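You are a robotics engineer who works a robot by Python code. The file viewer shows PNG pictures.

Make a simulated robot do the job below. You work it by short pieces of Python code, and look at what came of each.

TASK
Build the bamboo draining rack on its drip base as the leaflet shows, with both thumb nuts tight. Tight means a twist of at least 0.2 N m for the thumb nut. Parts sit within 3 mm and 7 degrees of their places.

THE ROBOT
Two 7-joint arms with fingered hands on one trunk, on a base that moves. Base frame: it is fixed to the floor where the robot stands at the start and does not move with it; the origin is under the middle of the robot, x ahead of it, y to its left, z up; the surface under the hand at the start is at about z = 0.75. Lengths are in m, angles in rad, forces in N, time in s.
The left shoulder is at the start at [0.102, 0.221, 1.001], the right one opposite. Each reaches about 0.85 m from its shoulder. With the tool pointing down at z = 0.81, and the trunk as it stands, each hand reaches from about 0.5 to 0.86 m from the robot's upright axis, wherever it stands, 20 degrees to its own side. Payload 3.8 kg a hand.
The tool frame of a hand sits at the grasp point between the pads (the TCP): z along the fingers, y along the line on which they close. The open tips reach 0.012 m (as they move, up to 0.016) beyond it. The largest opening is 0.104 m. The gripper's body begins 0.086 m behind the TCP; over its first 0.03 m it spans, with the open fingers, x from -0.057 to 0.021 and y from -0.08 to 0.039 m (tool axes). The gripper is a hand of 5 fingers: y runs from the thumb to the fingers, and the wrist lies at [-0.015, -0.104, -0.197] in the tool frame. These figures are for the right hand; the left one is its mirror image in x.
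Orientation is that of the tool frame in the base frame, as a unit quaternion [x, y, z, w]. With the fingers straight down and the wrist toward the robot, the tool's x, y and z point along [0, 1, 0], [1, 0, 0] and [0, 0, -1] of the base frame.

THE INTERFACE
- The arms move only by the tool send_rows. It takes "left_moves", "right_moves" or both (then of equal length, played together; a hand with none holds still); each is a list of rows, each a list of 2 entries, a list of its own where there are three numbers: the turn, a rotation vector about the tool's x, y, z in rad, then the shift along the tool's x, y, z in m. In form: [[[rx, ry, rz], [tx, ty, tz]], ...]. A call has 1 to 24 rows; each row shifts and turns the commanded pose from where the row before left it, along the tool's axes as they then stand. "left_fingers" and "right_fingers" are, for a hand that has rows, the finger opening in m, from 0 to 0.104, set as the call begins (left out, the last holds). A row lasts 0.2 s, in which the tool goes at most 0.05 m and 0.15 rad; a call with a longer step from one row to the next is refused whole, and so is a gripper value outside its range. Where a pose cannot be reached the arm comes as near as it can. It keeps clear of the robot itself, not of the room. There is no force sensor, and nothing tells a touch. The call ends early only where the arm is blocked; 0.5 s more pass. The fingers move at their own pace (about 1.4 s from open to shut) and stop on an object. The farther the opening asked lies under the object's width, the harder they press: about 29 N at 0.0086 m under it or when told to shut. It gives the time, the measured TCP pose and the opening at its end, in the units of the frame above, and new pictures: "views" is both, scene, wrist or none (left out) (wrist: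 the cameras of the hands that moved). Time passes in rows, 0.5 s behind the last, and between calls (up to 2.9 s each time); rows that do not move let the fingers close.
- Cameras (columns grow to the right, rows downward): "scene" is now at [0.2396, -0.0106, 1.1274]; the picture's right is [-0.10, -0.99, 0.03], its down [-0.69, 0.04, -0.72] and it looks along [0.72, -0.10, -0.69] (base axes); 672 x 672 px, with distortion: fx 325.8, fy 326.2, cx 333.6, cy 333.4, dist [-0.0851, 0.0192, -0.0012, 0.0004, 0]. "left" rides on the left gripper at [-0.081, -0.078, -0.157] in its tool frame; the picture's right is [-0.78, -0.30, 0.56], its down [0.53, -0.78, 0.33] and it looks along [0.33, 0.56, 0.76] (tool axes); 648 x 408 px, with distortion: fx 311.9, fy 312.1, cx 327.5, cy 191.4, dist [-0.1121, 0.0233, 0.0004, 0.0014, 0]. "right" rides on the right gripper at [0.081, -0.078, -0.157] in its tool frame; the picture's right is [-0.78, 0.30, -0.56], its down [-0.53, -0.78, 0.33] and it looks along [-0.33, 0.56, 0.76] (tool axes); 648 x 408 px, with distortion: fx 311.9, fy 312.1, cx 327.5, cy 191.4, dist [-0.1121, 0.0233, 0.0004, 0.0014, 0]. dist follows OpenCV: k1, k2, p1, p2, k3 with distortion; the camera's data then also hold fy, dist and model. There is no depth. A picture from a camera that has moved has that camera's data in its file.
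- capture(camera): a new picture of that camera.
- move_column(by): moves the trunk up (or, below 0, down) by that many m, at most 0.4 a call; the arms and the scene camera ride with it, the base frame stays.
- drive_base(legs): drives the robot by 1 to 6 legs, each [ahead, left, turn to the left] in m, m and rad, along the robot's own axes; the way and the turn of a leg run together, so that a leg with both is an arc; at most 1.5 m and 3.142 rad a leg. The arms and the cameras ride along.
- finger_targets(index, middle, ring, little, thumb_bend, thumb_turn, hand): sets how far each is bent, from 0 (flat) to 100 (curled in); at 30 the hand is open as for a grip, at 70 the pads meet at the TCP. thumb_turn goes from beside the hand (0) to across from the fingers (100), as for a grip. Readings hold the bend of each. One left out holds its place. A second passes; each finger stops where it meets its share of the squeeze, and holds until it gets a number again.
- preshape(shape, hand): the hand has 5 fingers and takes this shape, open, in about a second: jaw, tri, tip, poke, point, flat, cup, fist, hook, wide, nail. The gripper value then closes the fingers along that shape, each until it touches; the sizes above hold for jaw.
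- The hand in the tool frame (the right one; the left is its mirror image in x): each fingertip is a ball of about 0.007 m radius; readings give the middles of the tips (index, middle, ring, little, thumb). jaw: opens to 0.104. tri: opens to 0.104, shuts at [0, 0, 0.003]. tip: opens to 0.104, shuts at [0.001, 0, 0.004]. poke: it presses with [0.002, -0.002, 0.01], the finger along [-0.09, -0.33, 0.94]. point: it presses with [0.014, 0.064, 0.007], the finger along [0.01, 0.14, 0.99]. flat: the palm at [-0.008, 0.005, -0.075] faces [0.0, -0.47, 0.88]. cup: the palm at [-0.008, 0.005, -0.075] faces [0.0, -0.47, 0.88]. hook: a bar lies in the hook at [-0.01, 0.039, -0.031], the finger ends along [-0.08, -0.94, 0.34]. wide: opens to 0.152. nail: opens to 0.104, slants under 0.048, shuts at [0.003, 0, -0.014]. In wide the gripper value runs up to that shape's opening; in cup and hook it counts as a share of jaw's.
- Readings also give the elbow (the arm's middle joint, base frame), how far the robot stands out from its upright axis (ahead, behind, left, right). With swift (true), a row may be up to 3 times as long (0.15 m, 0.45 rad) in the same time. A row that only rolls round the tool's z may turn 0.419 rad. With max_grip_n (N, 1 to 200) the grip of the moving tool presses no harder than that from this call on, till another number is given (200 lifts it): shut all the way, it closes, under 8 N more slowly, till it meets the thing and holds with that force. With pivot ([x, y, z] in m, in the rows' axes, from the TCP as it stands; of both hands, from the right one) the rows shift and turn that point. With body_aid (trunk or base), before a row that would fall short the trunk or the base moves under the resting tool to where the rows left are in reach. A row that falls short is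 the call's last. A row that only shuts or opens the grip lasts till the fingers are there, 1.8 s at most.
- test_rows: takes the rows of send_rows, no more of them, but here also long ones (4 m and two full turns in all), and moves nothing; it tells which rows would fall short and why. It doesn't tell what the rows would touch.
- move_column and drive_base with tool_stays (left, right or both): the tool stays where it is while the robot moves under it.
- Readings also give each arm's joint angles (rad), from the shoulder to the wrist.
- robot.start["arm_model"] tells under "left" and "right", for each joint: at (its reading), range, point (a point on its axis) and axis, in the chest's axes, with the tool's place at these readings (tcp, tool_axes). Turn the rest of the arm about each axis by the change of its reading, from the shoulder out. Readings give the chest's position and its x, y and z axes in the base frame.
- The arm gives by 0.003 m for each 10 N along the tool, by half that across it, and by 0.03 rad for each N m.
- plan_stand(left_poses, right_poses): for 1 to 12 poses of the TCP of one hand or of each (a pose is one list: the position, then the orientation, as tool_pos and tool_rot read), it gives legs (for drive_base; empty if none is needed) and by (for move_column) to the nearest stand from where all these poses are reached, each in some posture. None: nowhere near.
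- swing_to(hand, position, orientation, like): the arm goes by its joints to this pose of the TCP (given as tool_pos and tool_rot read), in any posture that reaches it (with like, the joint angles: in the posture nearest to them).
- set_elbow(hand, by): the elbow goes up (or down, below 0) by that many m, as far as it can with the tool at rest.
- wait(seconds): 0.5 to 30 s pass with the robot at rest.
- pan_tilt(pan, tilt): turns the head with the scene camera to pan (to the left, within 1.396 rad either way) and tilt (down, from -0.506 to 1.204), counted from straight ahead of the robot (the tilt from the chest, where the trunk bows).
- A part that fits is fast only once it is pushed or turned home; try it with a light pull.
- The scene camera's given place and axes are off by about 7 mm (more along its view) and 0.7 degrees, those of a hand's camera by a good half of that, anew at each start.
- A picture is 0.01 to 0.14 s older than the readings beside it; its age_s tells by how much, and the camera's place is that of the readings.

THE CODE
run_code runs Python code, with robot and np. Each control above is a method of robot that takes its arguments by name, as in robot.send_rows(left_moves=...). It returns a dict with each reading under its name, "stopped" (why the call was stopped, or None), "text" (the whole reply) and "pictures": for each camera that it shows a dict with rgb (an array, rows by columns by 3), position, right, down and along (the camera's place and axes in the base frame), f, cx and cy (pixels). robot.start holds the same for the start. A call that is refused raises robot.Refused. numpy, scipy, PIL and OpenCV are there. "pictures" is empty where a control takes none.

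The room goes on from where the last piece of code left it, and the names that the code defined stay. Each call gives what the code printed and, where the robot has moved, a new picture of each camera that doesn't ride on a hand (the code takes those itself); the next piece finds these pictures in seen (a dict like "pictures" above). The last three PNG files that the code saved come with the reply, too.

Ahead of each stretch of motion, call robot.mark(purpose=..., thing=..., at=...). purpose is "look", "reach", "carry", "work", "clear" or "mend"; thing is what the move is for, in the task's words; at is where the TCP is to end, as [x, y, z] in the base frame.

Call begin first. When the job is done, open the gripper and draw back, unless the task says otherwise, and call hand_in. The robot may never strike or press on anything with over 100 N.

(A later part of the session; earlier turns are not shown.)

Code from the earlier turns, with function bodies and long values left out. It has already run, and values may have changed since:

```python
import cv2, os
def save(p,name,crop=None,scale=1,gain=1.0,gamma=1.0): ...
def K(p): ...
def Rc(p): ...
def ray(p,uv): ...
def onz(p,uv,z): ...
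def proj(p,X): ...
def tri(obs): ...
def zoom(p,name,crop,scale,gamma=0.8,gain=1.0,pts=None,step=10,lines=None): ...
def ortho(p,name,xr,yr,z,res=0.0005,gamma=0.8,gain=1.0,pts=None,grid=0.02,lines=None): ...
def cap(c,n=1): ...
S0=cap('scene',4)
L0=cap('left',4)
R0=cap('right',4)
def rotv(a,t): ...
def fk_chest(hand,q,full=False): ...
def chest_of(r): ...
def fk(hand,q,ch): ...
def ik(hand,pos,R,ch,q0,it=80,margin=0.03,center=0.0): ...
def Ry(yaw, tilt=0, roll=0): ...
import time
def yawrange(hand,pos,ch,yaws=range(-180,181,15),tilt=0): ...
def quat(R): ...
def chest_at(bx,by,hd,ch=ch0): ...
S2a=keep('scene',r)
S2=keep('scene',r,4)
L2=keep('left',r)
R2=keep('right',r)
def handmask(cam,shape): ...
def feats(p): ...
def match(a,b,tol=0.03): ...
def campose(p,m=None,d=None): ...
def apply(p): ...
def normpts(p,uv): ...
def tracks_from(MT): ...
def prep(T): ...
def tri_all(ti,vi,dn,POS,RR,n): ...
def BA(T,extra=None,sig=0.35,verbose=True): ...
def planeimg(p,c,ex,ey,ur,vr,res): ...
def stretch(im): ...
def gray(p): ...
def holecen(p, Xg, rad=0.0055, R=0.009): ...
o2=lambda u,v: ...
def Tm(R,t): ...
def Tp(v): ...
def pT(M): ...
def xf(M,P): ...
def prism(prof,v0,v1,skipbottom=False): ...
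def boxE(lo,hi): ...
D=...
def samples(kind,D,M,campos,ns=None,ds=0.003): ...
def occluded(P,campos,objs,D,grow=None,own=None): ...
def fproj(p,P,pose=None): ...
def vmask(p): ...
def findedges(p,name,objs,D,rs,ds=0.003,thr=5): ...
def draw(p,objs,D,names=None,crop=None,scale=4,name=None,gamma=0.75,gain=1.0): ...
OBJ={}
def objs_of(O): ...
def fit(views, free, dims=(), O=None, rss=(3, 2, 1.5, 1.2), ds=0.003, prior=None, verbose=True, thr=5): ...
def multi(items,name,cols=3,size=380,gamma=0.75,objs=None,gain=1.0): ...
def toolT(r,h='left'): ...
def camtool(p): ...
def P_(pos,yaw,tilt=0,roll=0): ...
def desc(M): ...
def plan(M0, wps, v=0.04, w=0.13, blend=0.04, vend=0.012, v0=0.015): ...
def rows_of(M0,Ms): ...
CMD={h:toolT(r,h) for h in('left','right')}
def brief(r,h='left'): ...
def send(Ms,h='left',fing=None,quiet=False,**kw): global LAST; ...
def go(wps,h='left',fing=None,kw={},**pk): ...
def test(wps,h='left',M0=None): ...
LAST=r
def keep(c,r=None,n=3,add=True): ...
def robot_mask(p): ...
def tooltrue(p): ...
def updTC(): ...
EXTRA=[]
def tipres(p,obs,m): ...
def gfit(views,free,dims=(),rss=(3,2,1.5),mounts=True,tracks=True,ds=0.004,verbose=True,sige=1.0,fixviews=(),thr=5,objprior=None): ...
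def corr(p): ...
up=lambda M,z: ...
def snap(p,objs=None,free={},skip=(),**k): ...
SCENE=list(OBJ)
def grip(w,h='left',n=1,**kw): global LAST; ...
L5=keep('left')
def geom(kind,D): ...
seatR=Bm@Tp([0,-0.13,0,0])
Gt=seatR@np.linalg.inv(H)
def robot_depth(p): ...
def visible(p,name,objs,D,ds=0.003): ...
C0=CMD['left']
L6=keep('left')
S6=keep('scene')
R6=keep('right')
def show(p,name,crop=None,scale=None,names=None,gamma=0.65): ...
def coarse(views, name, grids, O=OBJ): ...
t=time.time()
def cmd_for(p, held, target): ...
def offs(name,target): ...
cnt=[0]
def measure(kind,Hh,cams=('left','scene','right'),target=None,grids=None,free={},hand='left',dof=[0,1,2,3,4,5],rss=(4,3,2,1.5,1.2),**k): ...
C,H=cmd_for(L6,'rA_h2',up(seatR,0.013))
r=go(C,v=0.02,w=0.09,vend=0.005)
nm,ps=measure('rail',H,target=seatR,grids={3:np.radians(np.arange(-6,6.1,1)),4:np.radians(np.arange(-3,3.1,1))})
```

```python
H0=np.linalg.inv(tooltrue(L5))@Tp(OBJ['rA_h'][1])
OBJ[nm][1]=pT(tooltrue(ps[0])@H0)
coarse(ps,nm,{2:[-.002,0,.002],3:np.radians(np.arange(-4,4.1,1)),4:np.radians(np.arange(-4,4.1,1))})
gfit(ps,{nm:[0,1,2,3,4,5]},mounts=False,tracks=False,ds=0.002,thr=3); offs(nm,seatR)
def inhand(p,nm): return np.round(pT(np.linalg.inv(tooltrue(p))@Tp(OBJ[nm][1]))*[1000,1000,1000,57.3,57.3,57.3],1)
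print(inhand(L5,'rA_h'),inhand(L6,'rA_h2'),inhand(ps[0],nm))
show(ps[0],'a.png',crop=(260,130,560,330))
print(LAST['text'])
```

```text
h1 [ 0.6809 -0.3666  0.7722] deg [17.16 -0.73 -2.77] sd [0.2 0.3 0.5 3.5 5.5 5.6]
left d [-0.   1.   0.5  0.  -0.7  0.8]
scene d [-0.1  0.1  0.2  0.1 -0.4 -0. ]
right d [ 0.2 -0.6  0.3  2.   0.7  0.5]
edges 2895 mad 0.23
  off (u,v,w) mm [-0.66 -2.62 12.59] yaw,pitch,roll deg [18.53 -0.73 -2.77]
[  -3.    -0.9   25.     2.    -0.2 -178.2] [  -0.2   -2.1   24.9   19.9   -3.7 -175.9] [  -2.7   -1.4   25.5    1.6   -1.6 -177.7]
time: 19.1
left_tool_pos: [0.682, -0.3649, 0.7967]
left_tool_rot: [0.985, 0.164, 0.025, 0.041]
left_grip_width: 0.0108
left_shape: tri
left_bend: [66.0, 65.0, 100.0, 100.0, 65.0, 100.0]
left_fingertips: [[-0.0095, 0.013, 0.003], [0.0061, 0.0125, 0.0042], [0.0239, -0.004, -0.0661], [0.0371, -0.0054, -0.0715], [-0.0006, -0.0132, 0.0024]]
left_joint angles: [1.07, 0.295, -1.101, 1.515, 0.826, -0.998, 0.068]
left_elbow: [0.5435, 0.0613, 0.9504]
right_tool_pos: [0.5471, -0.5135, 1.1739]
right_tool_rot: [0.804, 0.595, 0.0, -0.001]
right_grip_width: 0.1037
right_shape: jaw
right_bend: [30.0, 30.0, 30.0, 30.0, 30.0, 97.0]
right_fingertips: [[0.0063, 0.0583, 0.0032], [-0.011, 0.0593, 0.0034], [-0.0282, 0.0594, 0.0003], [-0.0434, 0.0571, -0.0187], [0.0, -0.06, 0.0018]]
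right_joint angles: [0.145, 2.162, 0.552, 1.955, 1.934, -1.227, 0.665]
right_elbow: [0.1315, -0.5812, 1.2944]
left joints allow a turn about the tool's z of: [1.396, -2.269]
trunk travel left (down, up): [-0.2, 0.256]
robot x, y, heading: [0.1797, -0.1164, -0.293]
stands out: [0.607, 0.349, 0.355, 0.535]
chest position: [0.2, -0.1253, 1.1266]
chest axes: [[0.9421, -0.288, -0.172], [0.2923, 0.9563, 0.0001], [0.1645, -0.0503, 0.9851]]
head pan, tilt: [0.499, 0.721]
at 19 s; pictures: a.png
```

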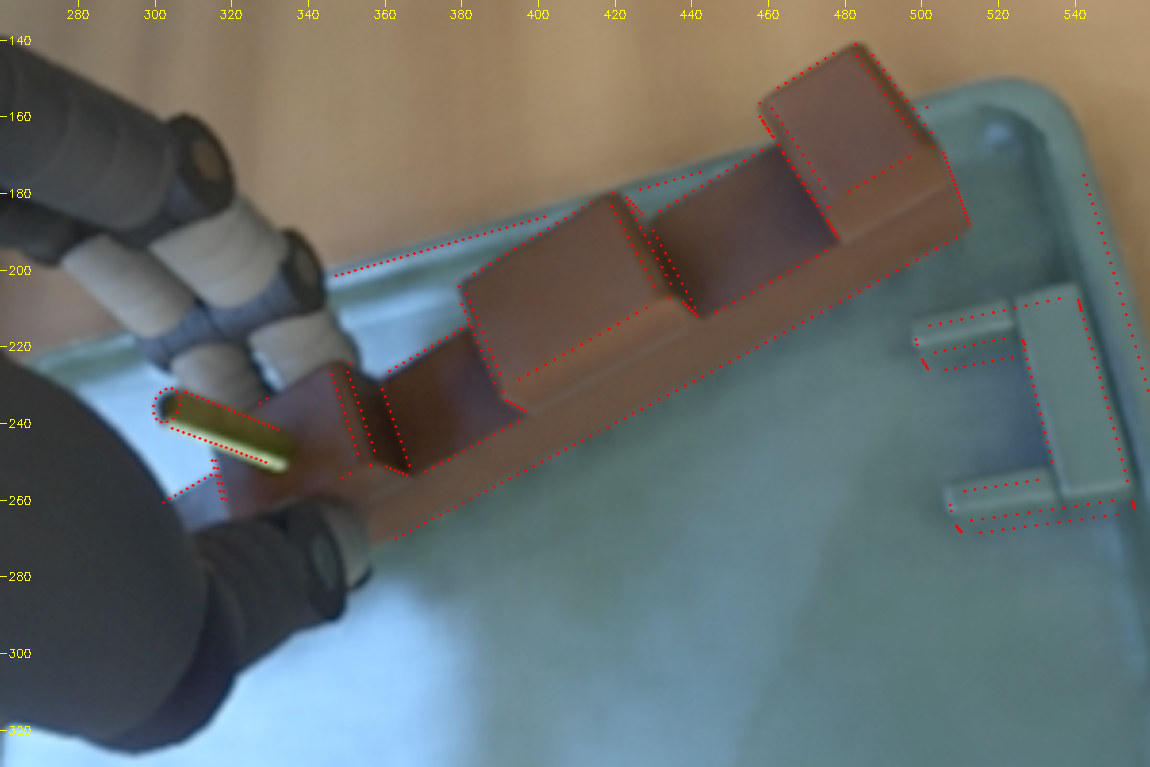

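```python
robot.mark(purpose='mend',thing='cross rail',at=Gt[:3,3].tolist())
C,H=cmd_for(ps[0],nm,up(seatR,0.013)); print(desc(C))
r=go(C,v=0.02,w=0.07,vend=0.004,v0=0.005,kw=dict(max_grip_n=12)); print(r['left_fingertips'])
nm,ps=measure('rail',H,target=seatR,grids={3:np.radians(np.arange(-6,6.1,1)),4:np.radians(np.arange(-3,3.1,1))})
show(ps[0],'a.png',crop=(260,130,560,330));show(ps[1],'b.png',crop=(490,290,610,440));show(ps[2],'c.png',crop=(60,110,190,270))
```

```text
p [ 0.6824 -0.3637  0.7974] yaw -89.81 pitch -2.38 roll 1.50
["left joints allow a turn about the tool's z of: [0.873, -2.443]"]
t 20.7 stopped None | p [ 0.6821 -0.3645  0.7972] yaw -89.69 pitch -2.18 roll 1.71 | dev mm [-0.3 -0.8 -0.2] rot mrad [ 3.5 -3.7  2.3] | w 0.0136 elbow [0.5538, 0.0486, 0.9667] q [1.143, 0.248, -1.091, 1.346, 1.162, -1.051, -0.412]
[[-0.0095, 0.0139, 0.0036], [0.0091, 0.0128, 0.0028], [0.0239, -0.004, -0.0661], [0.0371, -0.0054, -0.0715], [-0.0016, -0.0138, 0.0021]]
h2 [ 0.6781 -0.3628  0.7713] deg [3.19 1.42 1.68] sd [0.2 0.3 0.5 3.5 6.1 5.6]
left d [ 0.4  0.1  0.3 -0.9  0.1  1.5]
scene d [-0.1  0.1  0.3  0.1 -0.3 -0.1]
right d [ 0.1 -0.5  0.2  1.4  0.5  0.9]
edges 2695 mad 0.21
  tool true p [ 0.682  -0.3639  0.7977] yaw -89.56 pitch -2.26 roll 1.74 | in hand [  -4.6   -2.2   26.3   -2.8   -3.  -176. ]
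  off (u,v,w) mm [-3.56  1.11 11.65] yaw,pitch,roll deg [4.57 1.42 1.68]
at 21 s; pictures: scene, a.png, b.png, c.png
```

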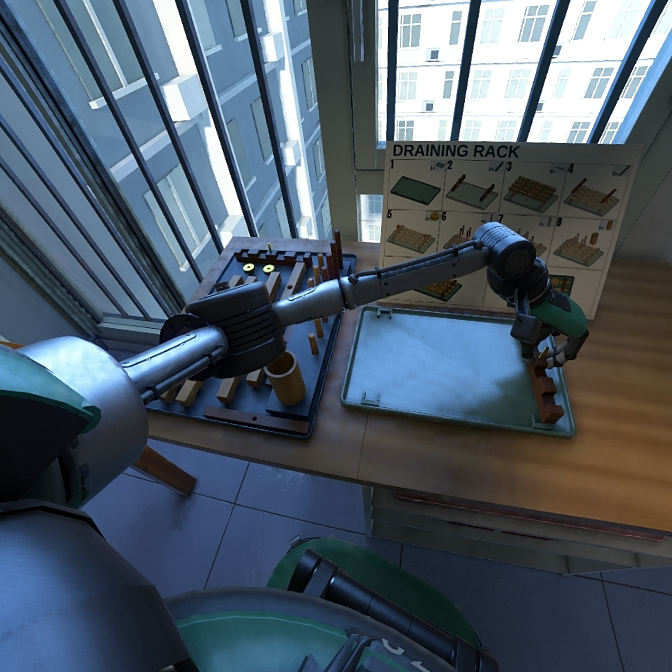

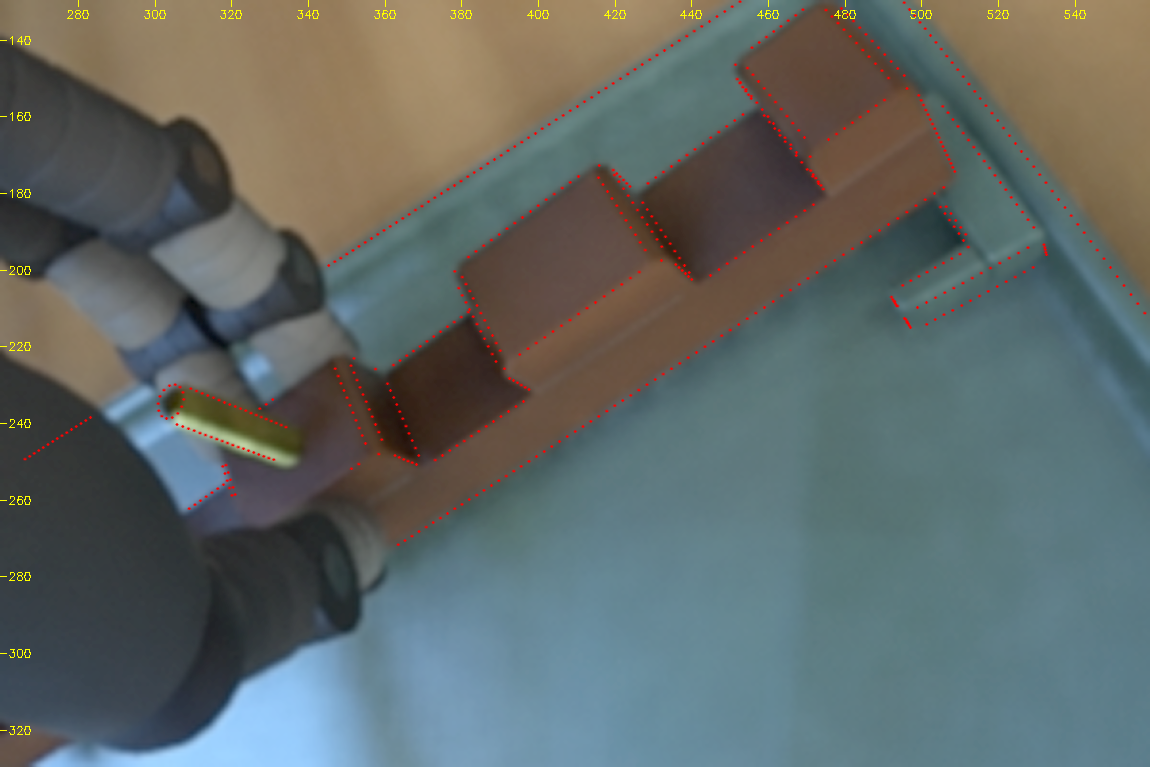

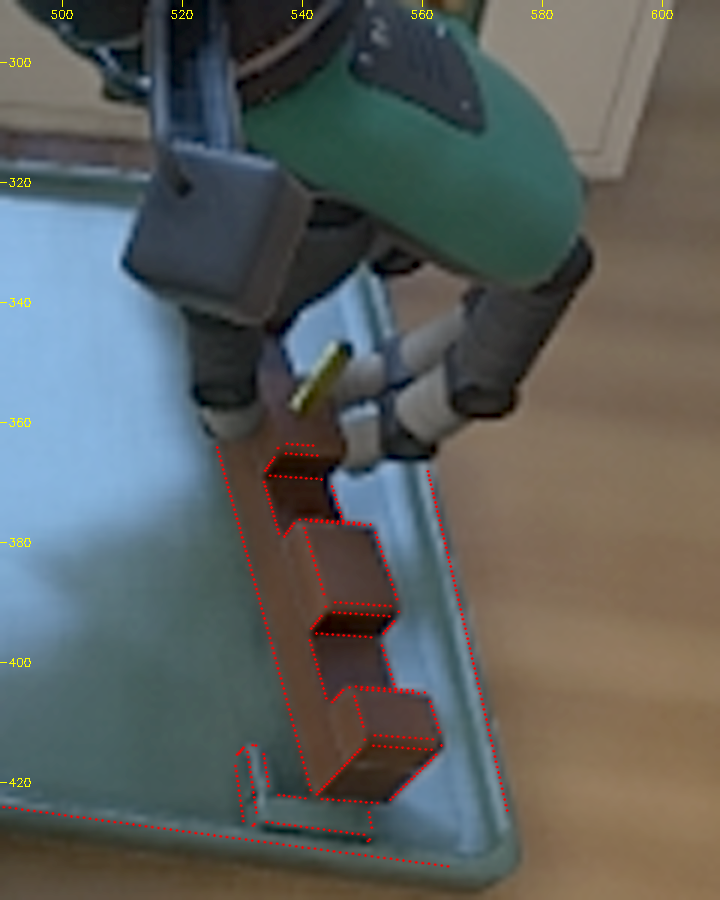

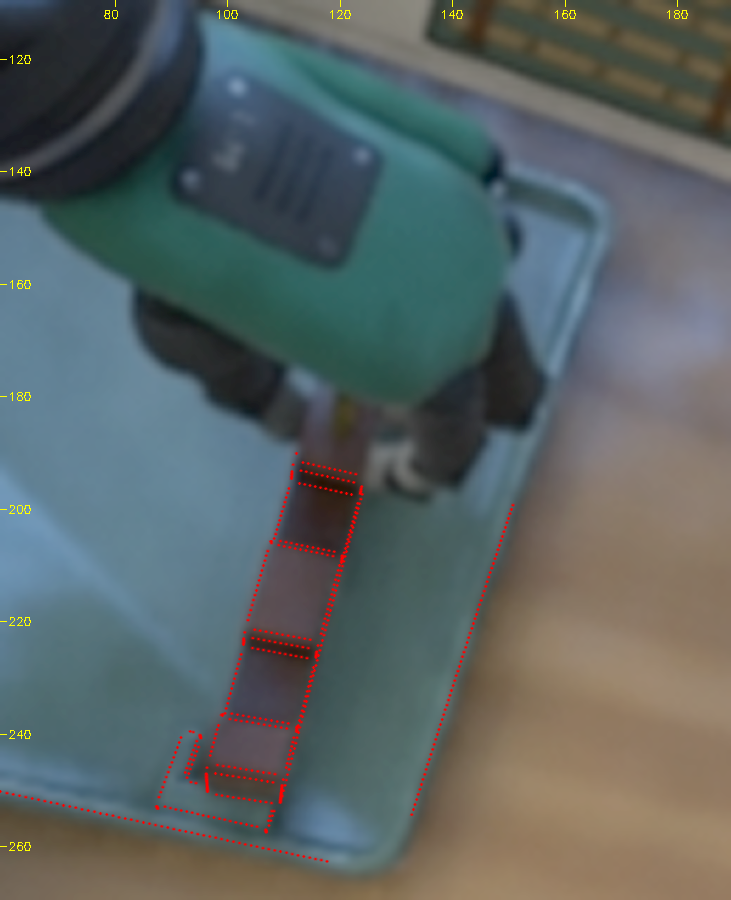

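```python
_geom2=geom
def geom(kind,D):
    E,B,C=_geom2(kind,D)
    if kind=='base' and not D.get('rim',0): E=E[:-4]
    return E,B,C
print([ (p['cam'],p['objs'][-1]) for p in EXTRA])
gfit([S0,S2,S2a,L2,R0,R2,L6,S6]+EXTRA,{'base':[0,1,2,3],'h1':[0,1,2,3,4,5],'h2':[0,1,2,3,4,5],'rA_h2':[0,1,2,3,4,5]},['kX','kW','kT','kL','kH','kE','kY'],mounts=False,tracks=False,ds=0.002,thr=3,rss=(2,1.5,1.2))
Bm=Tp(OBJ['base'][1]); seatR=Bm@Tp([0,-0.13,0,0]); seatL=Bm@Tp([0,0.13,0,0]); offs(nm,seatR)
C,H=cmd_for(ps[0],nm,up(seatR,0.011)); print(desc(C))
r=go(C,v=0.01,w=0.04,vend=0.003,v0=0.003); print(r['left_fingertips'])
nm,ps=measure('rail',H,target=seatR,grids={3:np.radians(np.arange(-3,3.1,1)),4:np.radians(np.arange(-2,2.1,1))})
show(ps[0],'a.png',crop=(260,110,560,310));show(ps[1],'b.png',crop=(490,290,610,440))
```

```text
[('left', 'h1'), ('scene', 'h1'), ('right', 'h1'), ('left', 'h2'), ('scene', 'h2'), ('right', 'h2')]
base [ 0.6838 -0.2346  0.7608] deg [-1.3  0.   0. ] sd [0.2 0.1 0.4 0.5]
h1 [ 0.6807 -0.367   0.7724] deg [17.16 -0.7  -2.81] sd [0.2 0.4 0.6 3.7 5.8 6. ]
h2 [ 0.678  -0.3631  0.7714] deg [3.1 1.6 1.8] sd [0.3 0.3 0.5 3.5 6.  5.6]
rA_h2 [ 0.6845 -0.3624  0.7954] deg [-19.17   2.79   2.06] sd [0.3 0.3 0.5 2.6 5.3 4.5]
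{'kX': 0.0986, 'kW': 0.0192, 'kT': 0.0044, 'kL': 0.0131, 'kH': 0.008, 'kE': 0.0079, 'kY': 0.1299}
left d [ 0.2 -0.3  0.1 -0.1  0.1  0.2]
scene d [-0.   0.   0.2  0.  -0.2 -0.3]
right d [ 0.2 -0.4  0.2  0.9  1.   0.8]
edges 21664 mad 0.16
  off (u,v,w) mm [-2.88  1.36 10.63] yaw,pitch,roll deg [4.4 1.6 1.8]
p [ 0.6844 -0.3645  0.7979] yaw -94.28 pitch -4.12 roll 3.19
["left joints allow a turn about the tool's z of: [0.873, -2.618]"]
t 21.7 stopped None | p [ 0.6847 -0.3644  0.7996] yaw -94.37 pitch -4.12 roll 3.37 | dev mm [0.3 0.1 1.7] rot mrad [-0.1 -3.1 -1.4] | w 0.0138 elbow [0.5504, 0.0457, 0.9659] q [1.134, 0.251, -1.077, 1.33, 1.218, -1.035, -0.545]
[[-0.0092, 0.0145, 0.0037], [0.0091, 0.0128, 0.0028], [0.0239, -0.004, -0.0661], [0.0371, -0.0054, -0.0715], [-0.0016, -0.0138, 0.0021]]
h3 [ 0.6816 -0.3645  0.7717] deg [-1.21 -0.16 -0.02] sd [0.2 0.3 0.5 3.4 5.8 5.8]
left d [ 0.7 -0.1 -0.7  0.2  0.4  0.4]
scene d [-0.   0.   0.1  0.1 -0.2 -0.3]
right d [ 0.3 -0.4  0.2  0.9  1.   1.2]
edges 2264 mad 0.21
  tool true p [ 0.6842 -0.3652  0.7981] yaw -94.32 pitch -4.05 roll 3.38 | in hand [  -4.2   -2.3   26.1   -3.1   -3.  -175.8]
  off (u,v,w) mm [ 0.77  0.08 10.96] yaw,pitch,roll deg [ 0.09 -0.16 -0.02]
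at 22 s; pictures: scene, a.png, b.png
```

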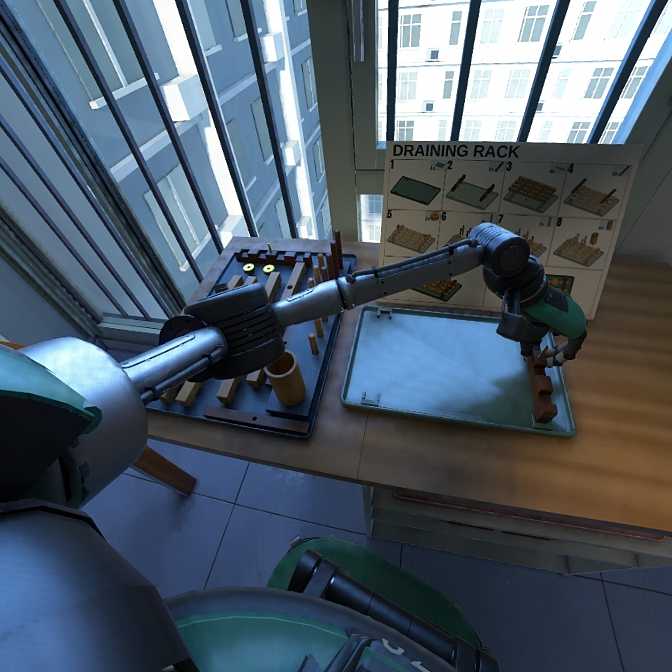

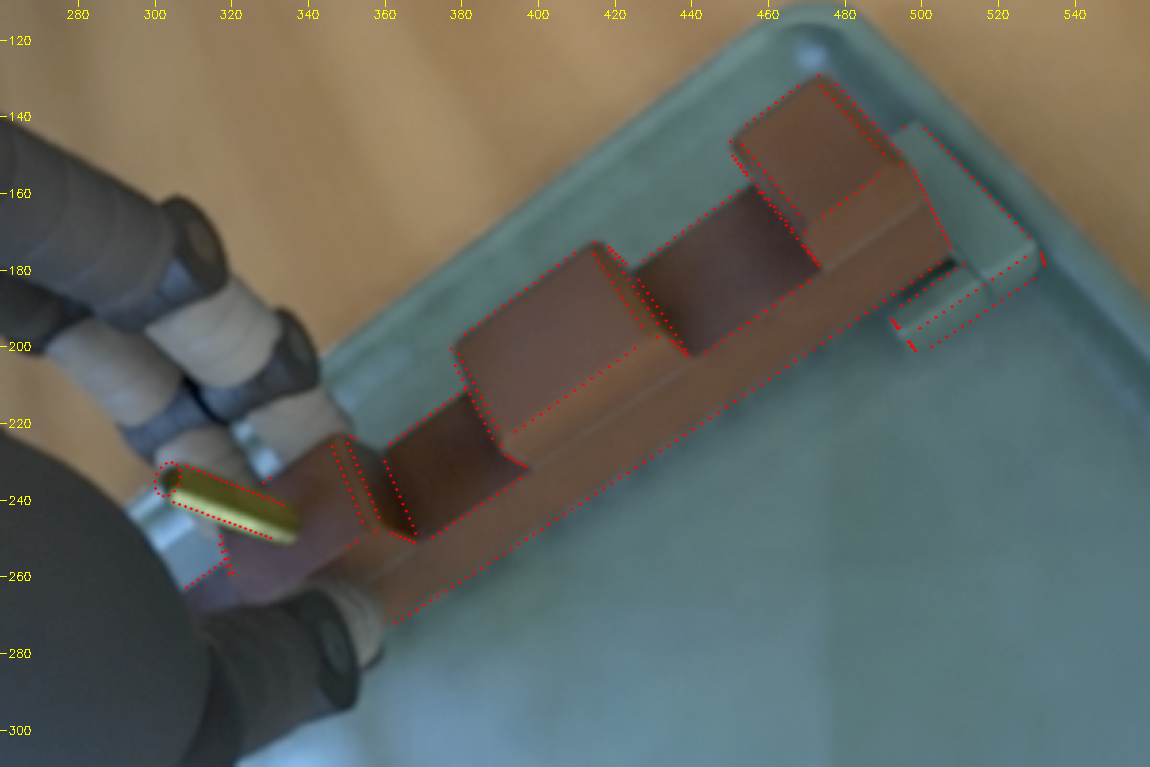

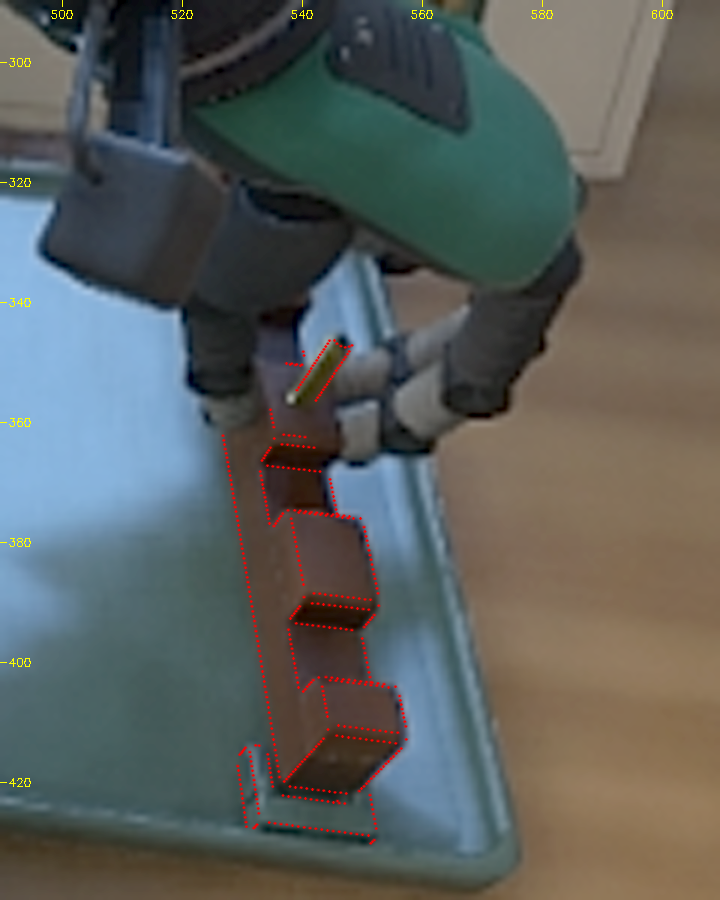

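```python
C,H=cmd_for(ps[0],nm,seatR)
robot.mark(purpose='carry',thing='cross rail',at=C[:3,3].tolist())
r=send([up(C,0.009),up(C,0.006),up(C,0.003),up(C,0.0),up(C,-0.0015)]); print(r['left_fingertips'])
nm,ps=measure('rail',H,target=seatR,grids={2:[-.002,0,.002,0.004],3:np.radians(np.arange(-2,2.1,1)),4:np.radians(np.arange(-4,4.1,1))})
show(ps[0],'a.png',crop=(260,110,560,310));show(ps[1],'b.png',crop=(490,290,610,440))
```

```text
["left joints allow a turn about the tool's z of: [0.873, -2.618]"]
t 22.9 stopped None | p [ 0.6847 -0.3656  0.7874] yaw -94.37 pitch -4.12 roll 3.37 | dev mm [ 1.  -1.   1.9] rot mrad [-0.6 -5.9  0.2] | w 0.0149 elbow [0.5496, 0.047, 0.9623] q [1.119, 0.246, -1.082, 1.312, 1.213, -1.016, -0.562]
[[-0.009, 0.0142, 0.0029], [0.0099, 0.0131, 0.0027], [0.0239, -0.004, -0.0661], [0.0371, -0.0054, -0.0715], [-0.0008, -0.0135, 0.003]]
h4 [ 0.6809 -0.3653  0.7602] deg [-1.62  0.18 -0.62] sd [0.2 0.3 0.5 3.6 6.1 5.2]
left d [-0.1  0.1 -0.5  0.   0.4  0.1]
scene d [-0.   0.   0.1  0.2 -0.2 -0.1]
right d [ 0.2 -0.3  0.2  0.7  0.9  0.9]
edges 2258 mad 0.21
  tool true p [ 0.6831 -0.3654  0.7862] yaw -94.31 pitch -4.07 roll 3.40 | in hand [  -3.8   -1.8   25.8   -2.7   -3.4 -176.4]
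  off (u,v,w) mm [ 0.09 -0.69 -0.55] yaw,pitch,roll deg [-0.32  0.18 -0.62]
at 23 s; pictures: scene, a.png, b.png
```

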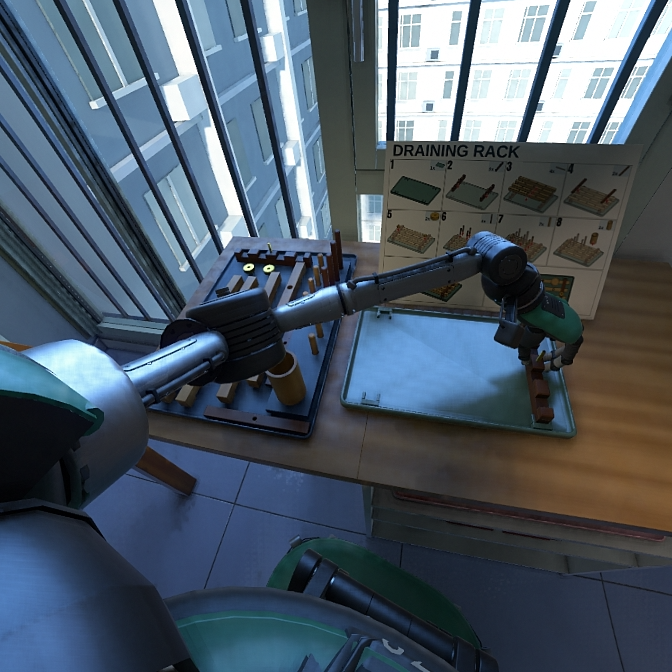

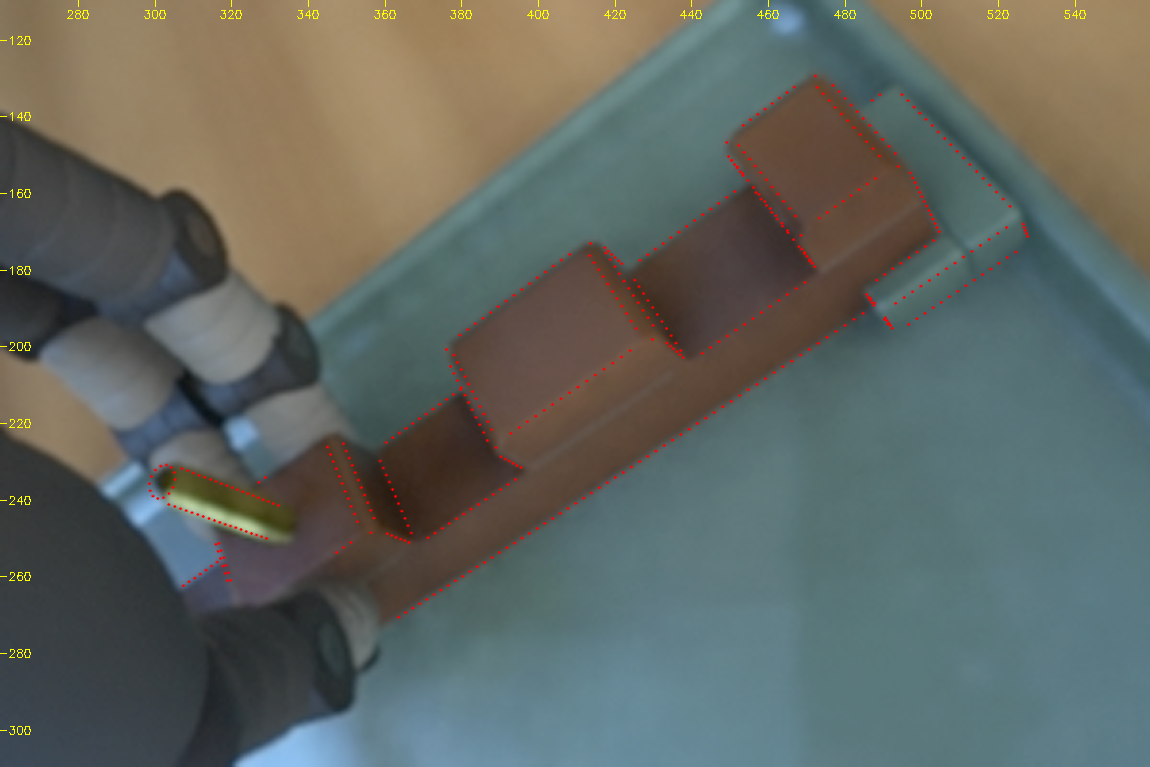

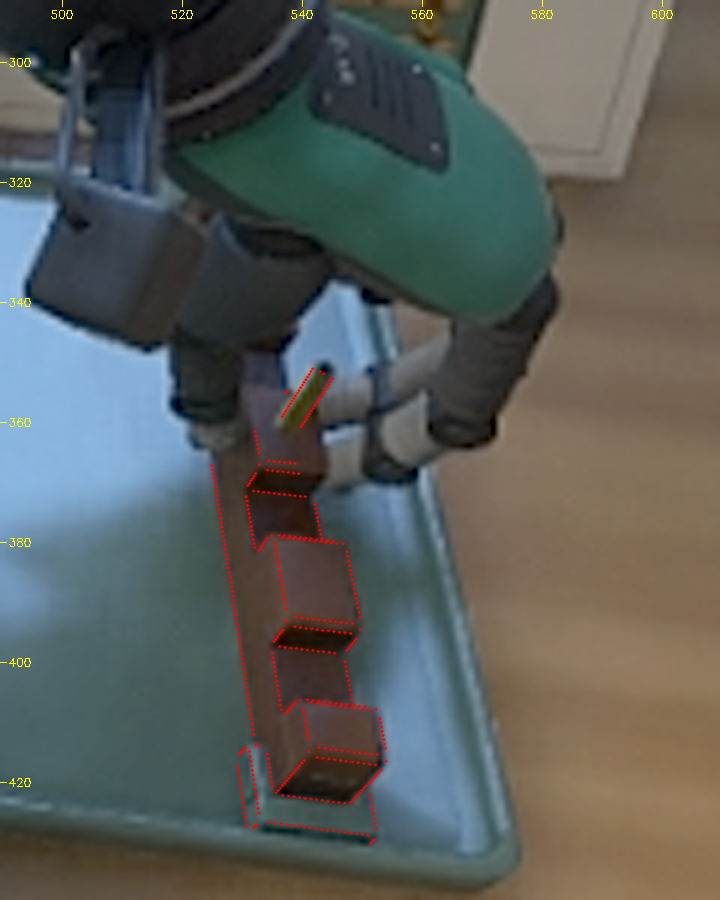

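```python
robot.mark(purpose='work',thing='cross rail',at=C[:3,3].tolist())
r=send([up(C,-0.004),up(C,-0.005),up(C,-0.005),up(C,-0.001),up(C,0.002)]); print(r['left_fingertips'])
nm,ps=measure('rail',H,target=seatR,grids={2:[-.002,0,.002,0.004],3:np.radians(np.arange(-2,2.1,1)),4:np.radians(np.arange(-4,4.1,1))})
```

```text
["left joints allow a turn about the tool's z of: [0.873, -2.618]"]
t 24.3 stopped None | p [ 0.6842 -0.3648  0.7905] yaw -94.25 pitch -4.12 roll 3.37 | dev mm [ 0.5 -0.2  1.5] rot mrad [-0.7 -5.8  2.2] | w 0.0149 elbow [0.55, 0.0467, 0.9639] q [1.122, 0.248, -1.079, 1.319, 1.213, -1.023, -0.555]
[[-0.009, 0.0142, 0.0029], [0.0099, 0.0131, 0.0027], [0.0239, -0.004, -0.0661], [0.0371, -0.0054, -0.0715], [-0.0008, -0.0135, 0.003]]
h5 [ 0.681  -0.3648  0.764 ] deg [-1.57  1.27 -1.03] sd [0.2 0.3 0.5 3.5 5.9 5.6]
left d [ 0.7 -0.3 -0.2  0.  -0.   0.3]
scene d [-0.1 -0.   0.1  0.2 -0.2 -0.4]
right d [ 0.2 -0.5  0.2  1.   0.8  1.2]
edges 2259 mad 0.21
  tool true p [ 0.6836 -0.3647  0.7903] yaw -94.23 pitch -4.04 roll 3.32 | in hand [  -4.1   -1.6   26.1   -2.7   -4.4 -176.8]
  off (u,v,w) mm [ 0.19 -0.2   3.19] yaw,pitch,roll deg [-0.27  1.27 -1.03]
at 24 s; pictures: scene
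```

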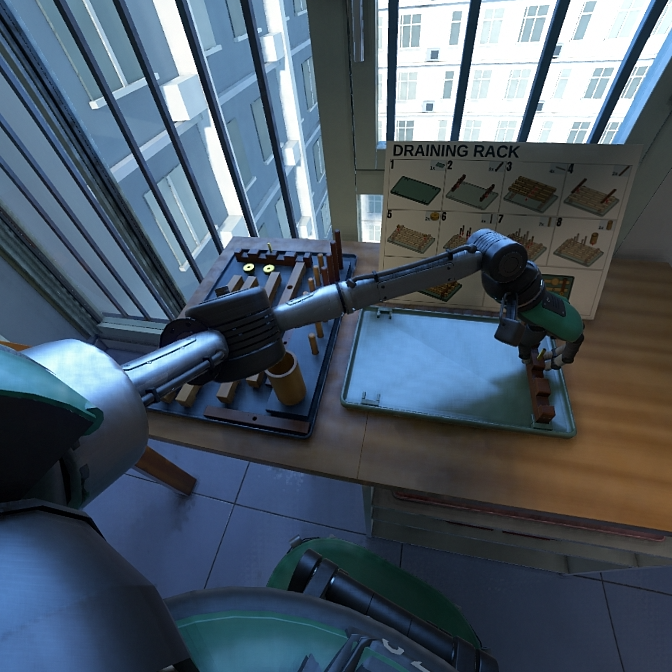

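```python
r=send([up(C,-0.001),up(C,-0.004),up(C,-0.005),up(C,-0.002)],quiet=True)
robot.mark(purpose='clear',thing='cross rail',at=up(C,0.07)[:3,3].tolist())
r=grip(0.03)
OBJ['RR']=['rail',pT(seatR)]; OBJ['RR'][1][2]=0.7602; SCENE.append('RR')
b=OBJ['rB'][1]; yB=np.degrees(b[3])-90
robot.mark(purpose='reach',thing='second cross rail',at=[b[0],b[1],0.779])
C0=CMD['left']
r=go([up(C0,0.08),P_((0.70,-0.22,0.94),-70),P_((0.80,0.04,0.95),-25),P_((b[0]-0.01,b[1]-0.005,0.90),yB),P_((b[0],b[1],0.835),yB)],fing=0.026,blend=0.04,v0=0.01)
L7=keep('left'); S7=keep('scene'); R7=keep('right')
for p in(L7,S7,R7): p['objs']=list(SCENE)
gfit([L7,S7,R7,S0,L0],{'rB':[0,1,2,3],'RR':[0,1,2,3,4,5],'n1':[0,1,2],'n2':[0,1,2]},mounts=False,tracks=False,ds=0.002,thr=3)
offs('RR',seatR); print(desc(tooltrue(L7)),r['left_fingertips'])
show(L7,'a.png');show(S7,'b.png',names=['RR']);show(R7,'c.png',names=['RR'])
```

```text
["left joints allow a turn about the tool's z of: [0.873, -2.618]"]
t 26.8 stopped None | p [ 0.6846 -0.3641  0.7854] yaw -94.37 pitch -4.12 roll 3.37 | dev mm [0.9 0.5 0.4] rot mrad [-0.6 -5.9  0.2] | w 0.0306 elbow [0.5477, 0.0477, 0.9608] q [1.115, 0.248, -1.079, 1.312, 1.213, -1.018, -0.565]
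[[-0.0087, 0.0217, 0.0036], [0.0084, 0.023, 0.0046], [0.0249, -0.0071, -0.0577], [0.036, -0.0087, -0.0642], [-0.0009, -0.0233, 0.0032]]
["left joints allow a turn about the tool's z of: [0.873, -1.571]"]
t 31.8 stopped None | p [0.9327 0.1759 0.837 ] yaw -2.92 pitch 0.00 roll 0.16 | dev mm [-1.1 -1.5  2. ] rot mrad [ 2.8 -0.1  0.1] | w 0.0256 elbow [0.5081, 0.2616, 1.0293] q [1.03, 1.031, -0.719, 1.18, 1.007, -1.002, 0.276]
rB [0.9343 0.1775 0.7542] deg [87.25  0.    0.  ] sd [0.1 0.1 0.2 1.9]
RR [ 0.6806 -0.3645  0.7609] deg [-1.58  0.13  0.49] sd [0.4 0.2 0.5 1.6 3.1 6.5]
n1 [0.8953 0.2265 0.753 ] deg [0. 0. 0.] sd [0.2 0.2 0.3]
n2 [0.8943 0.1745 0.7528] deg [0. 0. 0.] sd [0.2 0.2 0.3]
right d [ 0.2 -0.4  0.1  0.7  0.9  1.1]
scene d [ 0.1 -0.  -0.3 -0.  -0.2  0.2]
left d [-0.7  0.4 -0.4  2.6 -0.2 -1.3]
edges 15757 mad 0.16
  off (u,v,w) mm [-0.2   0.1   0.14] yaw,pitch,roll deg [-0.28  0.13  0.49]
p [0.9349 0.1769 0.8368] yaw -2.91 pitch -0.06 roll 0.08 [[-0.009, 0.0197, 0.0044], [0.0088, 0.0206, 0.0043], [0.0244, -0.0067, -0.0561], [0.0367, -0.0076, -0.0621], [0.0, -0.0216, 0.0025]]
at 32 s; pictures: scene, a.png, b.png, c.png
```

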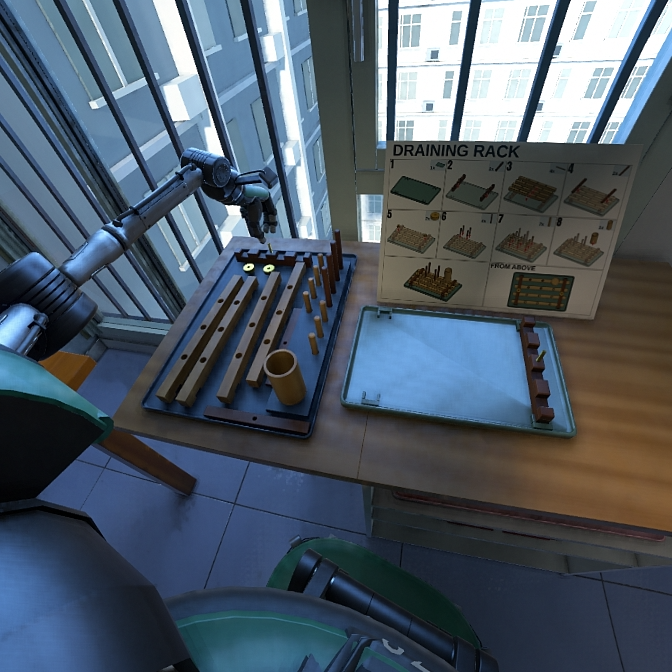

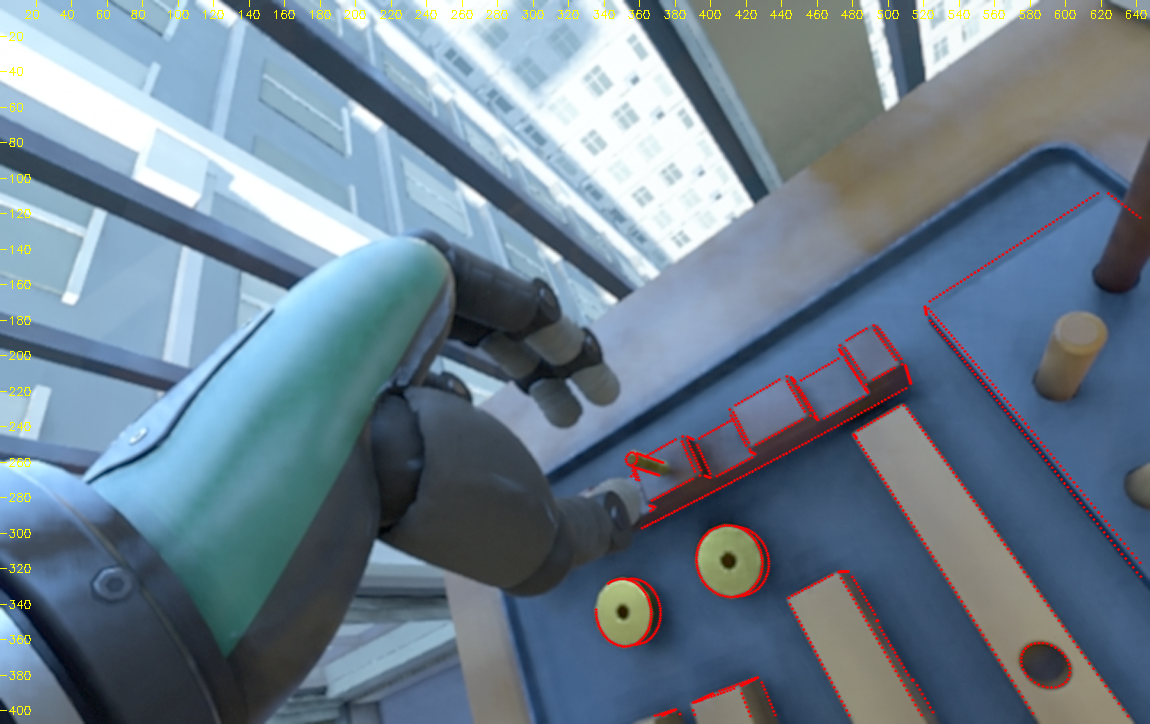

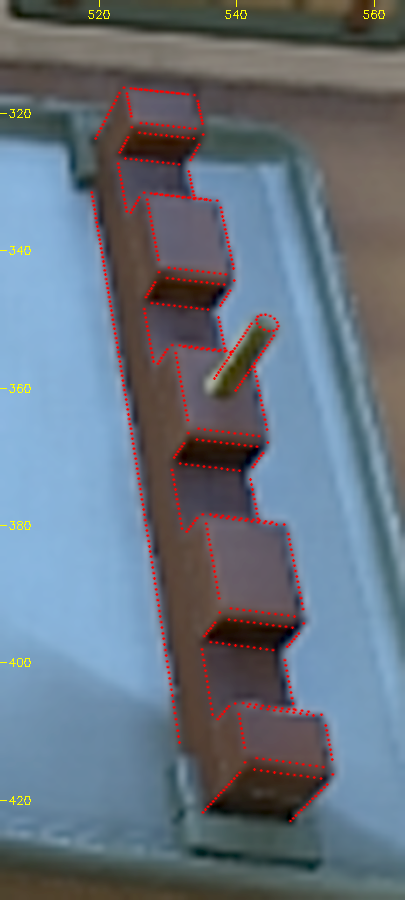

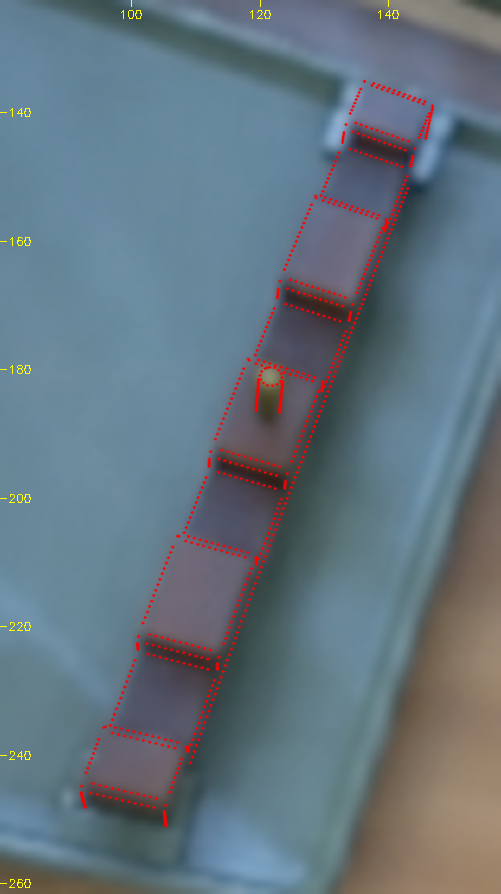

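```python
b=OBJ['rB'][1]; G=corr(L7)(P_((b[0]+0.0005,b[1],0.7785),np.degrees(b[3])-90))
r=go(G,v=0.025,vend=0.005,v0=0.01)
r=grip(0.0,max_grip_n=12)
SCENE.remove('rB')
Hg=np.linalg.inv(P_((b[0]+0.0005,b[1],0.7785),np.degrees(b[3])-90))@Tp(b)
nm,ps=measure('rail',Hg,cams=('left','scene'),target=Tp(b),grids={0:[-.002,0,.002],3:np.radians(np.arange(-5,5.1,1)),4:np.radians(np.arange(-3,3.1,1.5))})
show(ps[0],'a.png',crop=(260,110,560,330))
```

```text
["left joints allow a turn about the tool's z of: [0.698, -1.396]"]
t 33.2 stopped None | p [0.9331 0.1793 0.7779] yaw -2.92 pitch 0.00 roll 0.00 | dev mm [-0.6  1.3  1.2] rot mrad [ 1.3 -1.1 -2.7] | w 0.0256 elbow [0.505, 0.2533, 1.0108] q [0.976, 0.988, -0.77, 1.094, 1.005, -0.866, 0.269]
t 34.3 stopped None | p [0.9328 0.1783 0.7774] yaw -2.92 pitch 0.00 roll 0.16 | dev mm [-0.9  0.3  0.7] rot mrad [ 4.2 -1.1 -2.7] | w 0.0112 elbow [0.505, 0.2533, 1.0108] q [0.976, 0.988, -0.77, 1.096, 1.005, -0.867, 0.269]
[[-0.009, 0.0113, 0.0053], [0.0083, 0.0127, 0.0038], [0.0255, -0.0062, -0.0575], [0.0355, -0.0076, -0.0644], [0.0, -0.0181, 0.0032]]
h6 [0.9309 0.1777 0.7544] deg [85.74 -0.09  1.64] sd [0.2 0.1 0.2 2.8 3.4 6.4]
left d [-0.3 -0.8  0.7  0.3 -0.  -0.2]
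scene d [ 0.1  0.   0.   0.2 -0.3  0.2]
edges 5260 mad 0.14
  tool true p [0.9341 0.178  0.7791] yaw -2.92 pitch -0.13 roll 0.07 | in hand [  -0.5   -3.2   24.7    1.3    0.  -178.2]
  off (u,v,w) mm [0.03 3.35 0.22] yaw,pitch,roll deg [-1.51 -0.09  1.64]
at 34 s; pictures: scene, a.png
```

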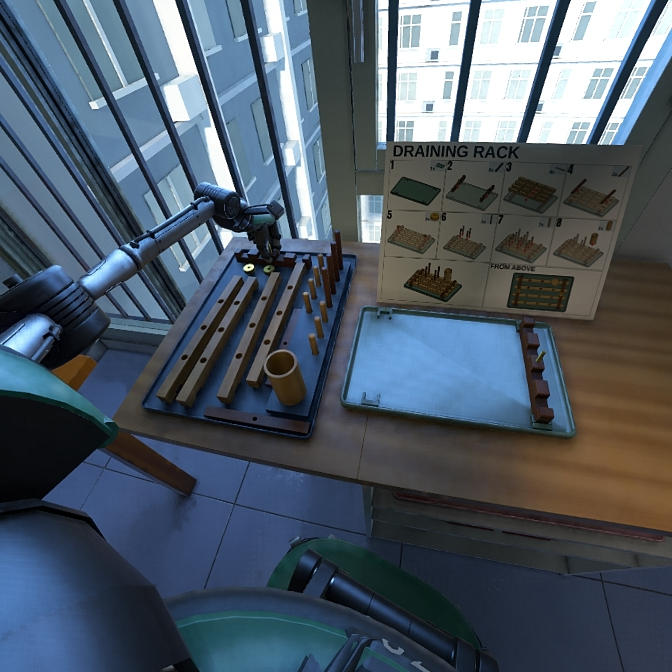

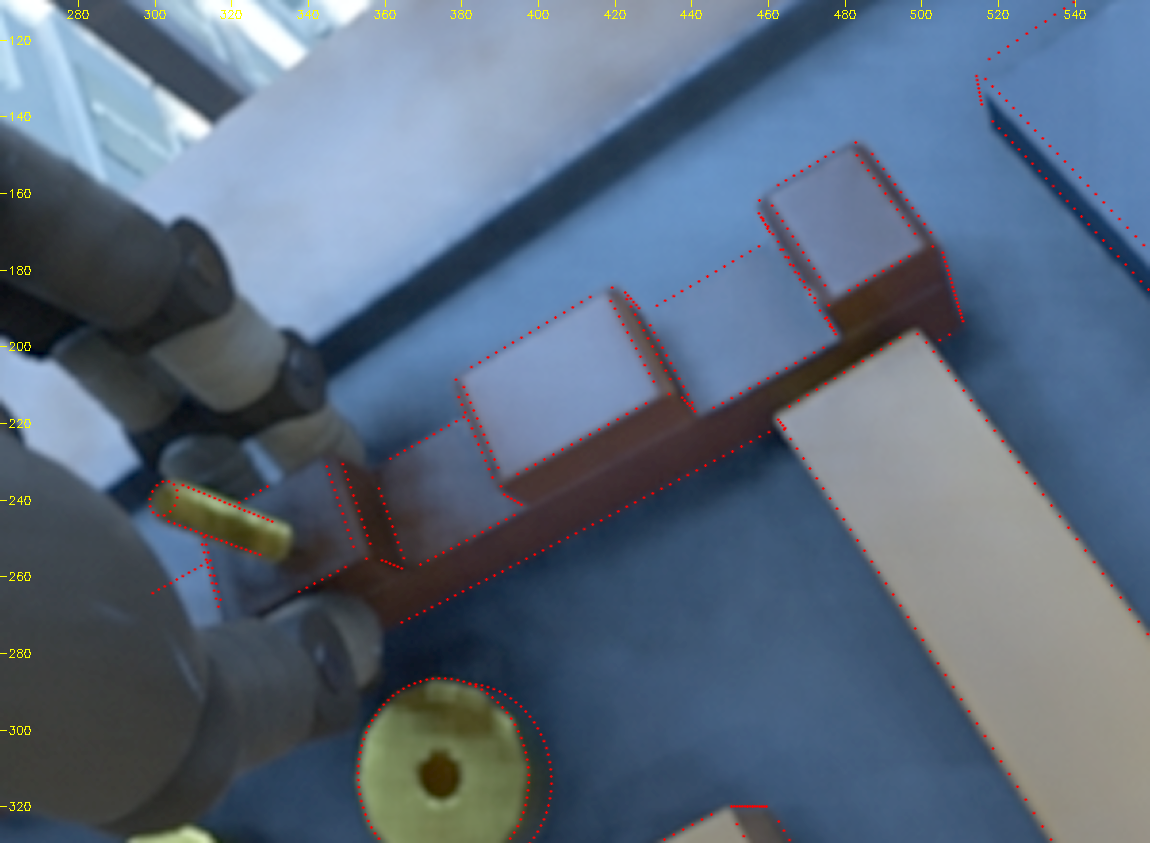

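```python
H=np.linalg.inv(tooltrue(ps[0]))@Tp(OBJ[nm][1]); Gt=seatL@np.linalg.inv(H); print(desc(Gt))
robot.mark(purpose='carry',thing='second cross rail',at=Gt[:3,3].tolist())
C0=CMD['left']
r=go([up(C0,0.07),P_((0.88,0.175,0.935),-20),P_((0.74,0.02,0.945),-75),Tm(Gt[:3,:3],Gt[:3,3]+[0.003,0.01,0.125]),up(Gt,0.018)],v0=0.006,vend=0.006,blend=0.035); print(r['left_fingertips'])
nm,ps=measure('rail',H,cams=('left','scene'),target=seatL,grids={1:[-.002,0,.002],3:np.radians(np.arange(-6,6.1,1)),4:np.radians(np.arange(-3,3.1,1.5))})
show(ps[0],'a.png',crop=(260,110,560,330)); show(ps[1],'b.png',crop=(320,280,440,430))
```

```text
p [ 0.6872 -0.1071  0.7856] yaw -89.96 pitch -1.77 roll -0.06
["left joints allow a turn about the tool's z of: [2.618, -2.094]"]
t 39.0 stopped None | p [ 0.687  -0.1066  0.8064] yaw -89.89 pitch -1.95 roll -0.00 | dev mm [-0.2  0.5  2.8] rot mrad [-3.2 -1.   1.3] | w 0.0112 elbow [0.4912, 0.257, 0.9901] q [0.831, 0.981, -0.806, 1.845, 1.534, -1.096, -0.7]
[[-0.0088, 0.011, 0.0042], [0.0088, 0.0116, 0.0044], [0.0257, -0.0041, -0.0649], [0.0376, -0.0051, -0.0703], [-0.0005, -0.0172, 0.0031]]
h7 [ 0.6858 -0.1039  0.7819] deg [-0.47 -1.08 -1.16] sd [0.2 0.2 0.4 2.8 5.4 5.8]
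left d [ 0.1  0.2 -1.2  3.1  0.2  1. ]
scene d [ 0.  -0.   0.1  0.1 -0.2  0.1]
edges 4179 mad 0.16
  tool true p [ 0.6859 -0.1065  0.8061] yaw -89.99 pitch -1.95 roll -0.08 | in hand [  -0.    -3.4   24.1    0.5    1.1 -179.2]
  off (u,v,w) mm [-0.91  0.69 21.14] yaw,pitch,roll deg [ 0.83 -1.08 -1.16]
at 39 s; pictures: scene, a.png, b.png
```

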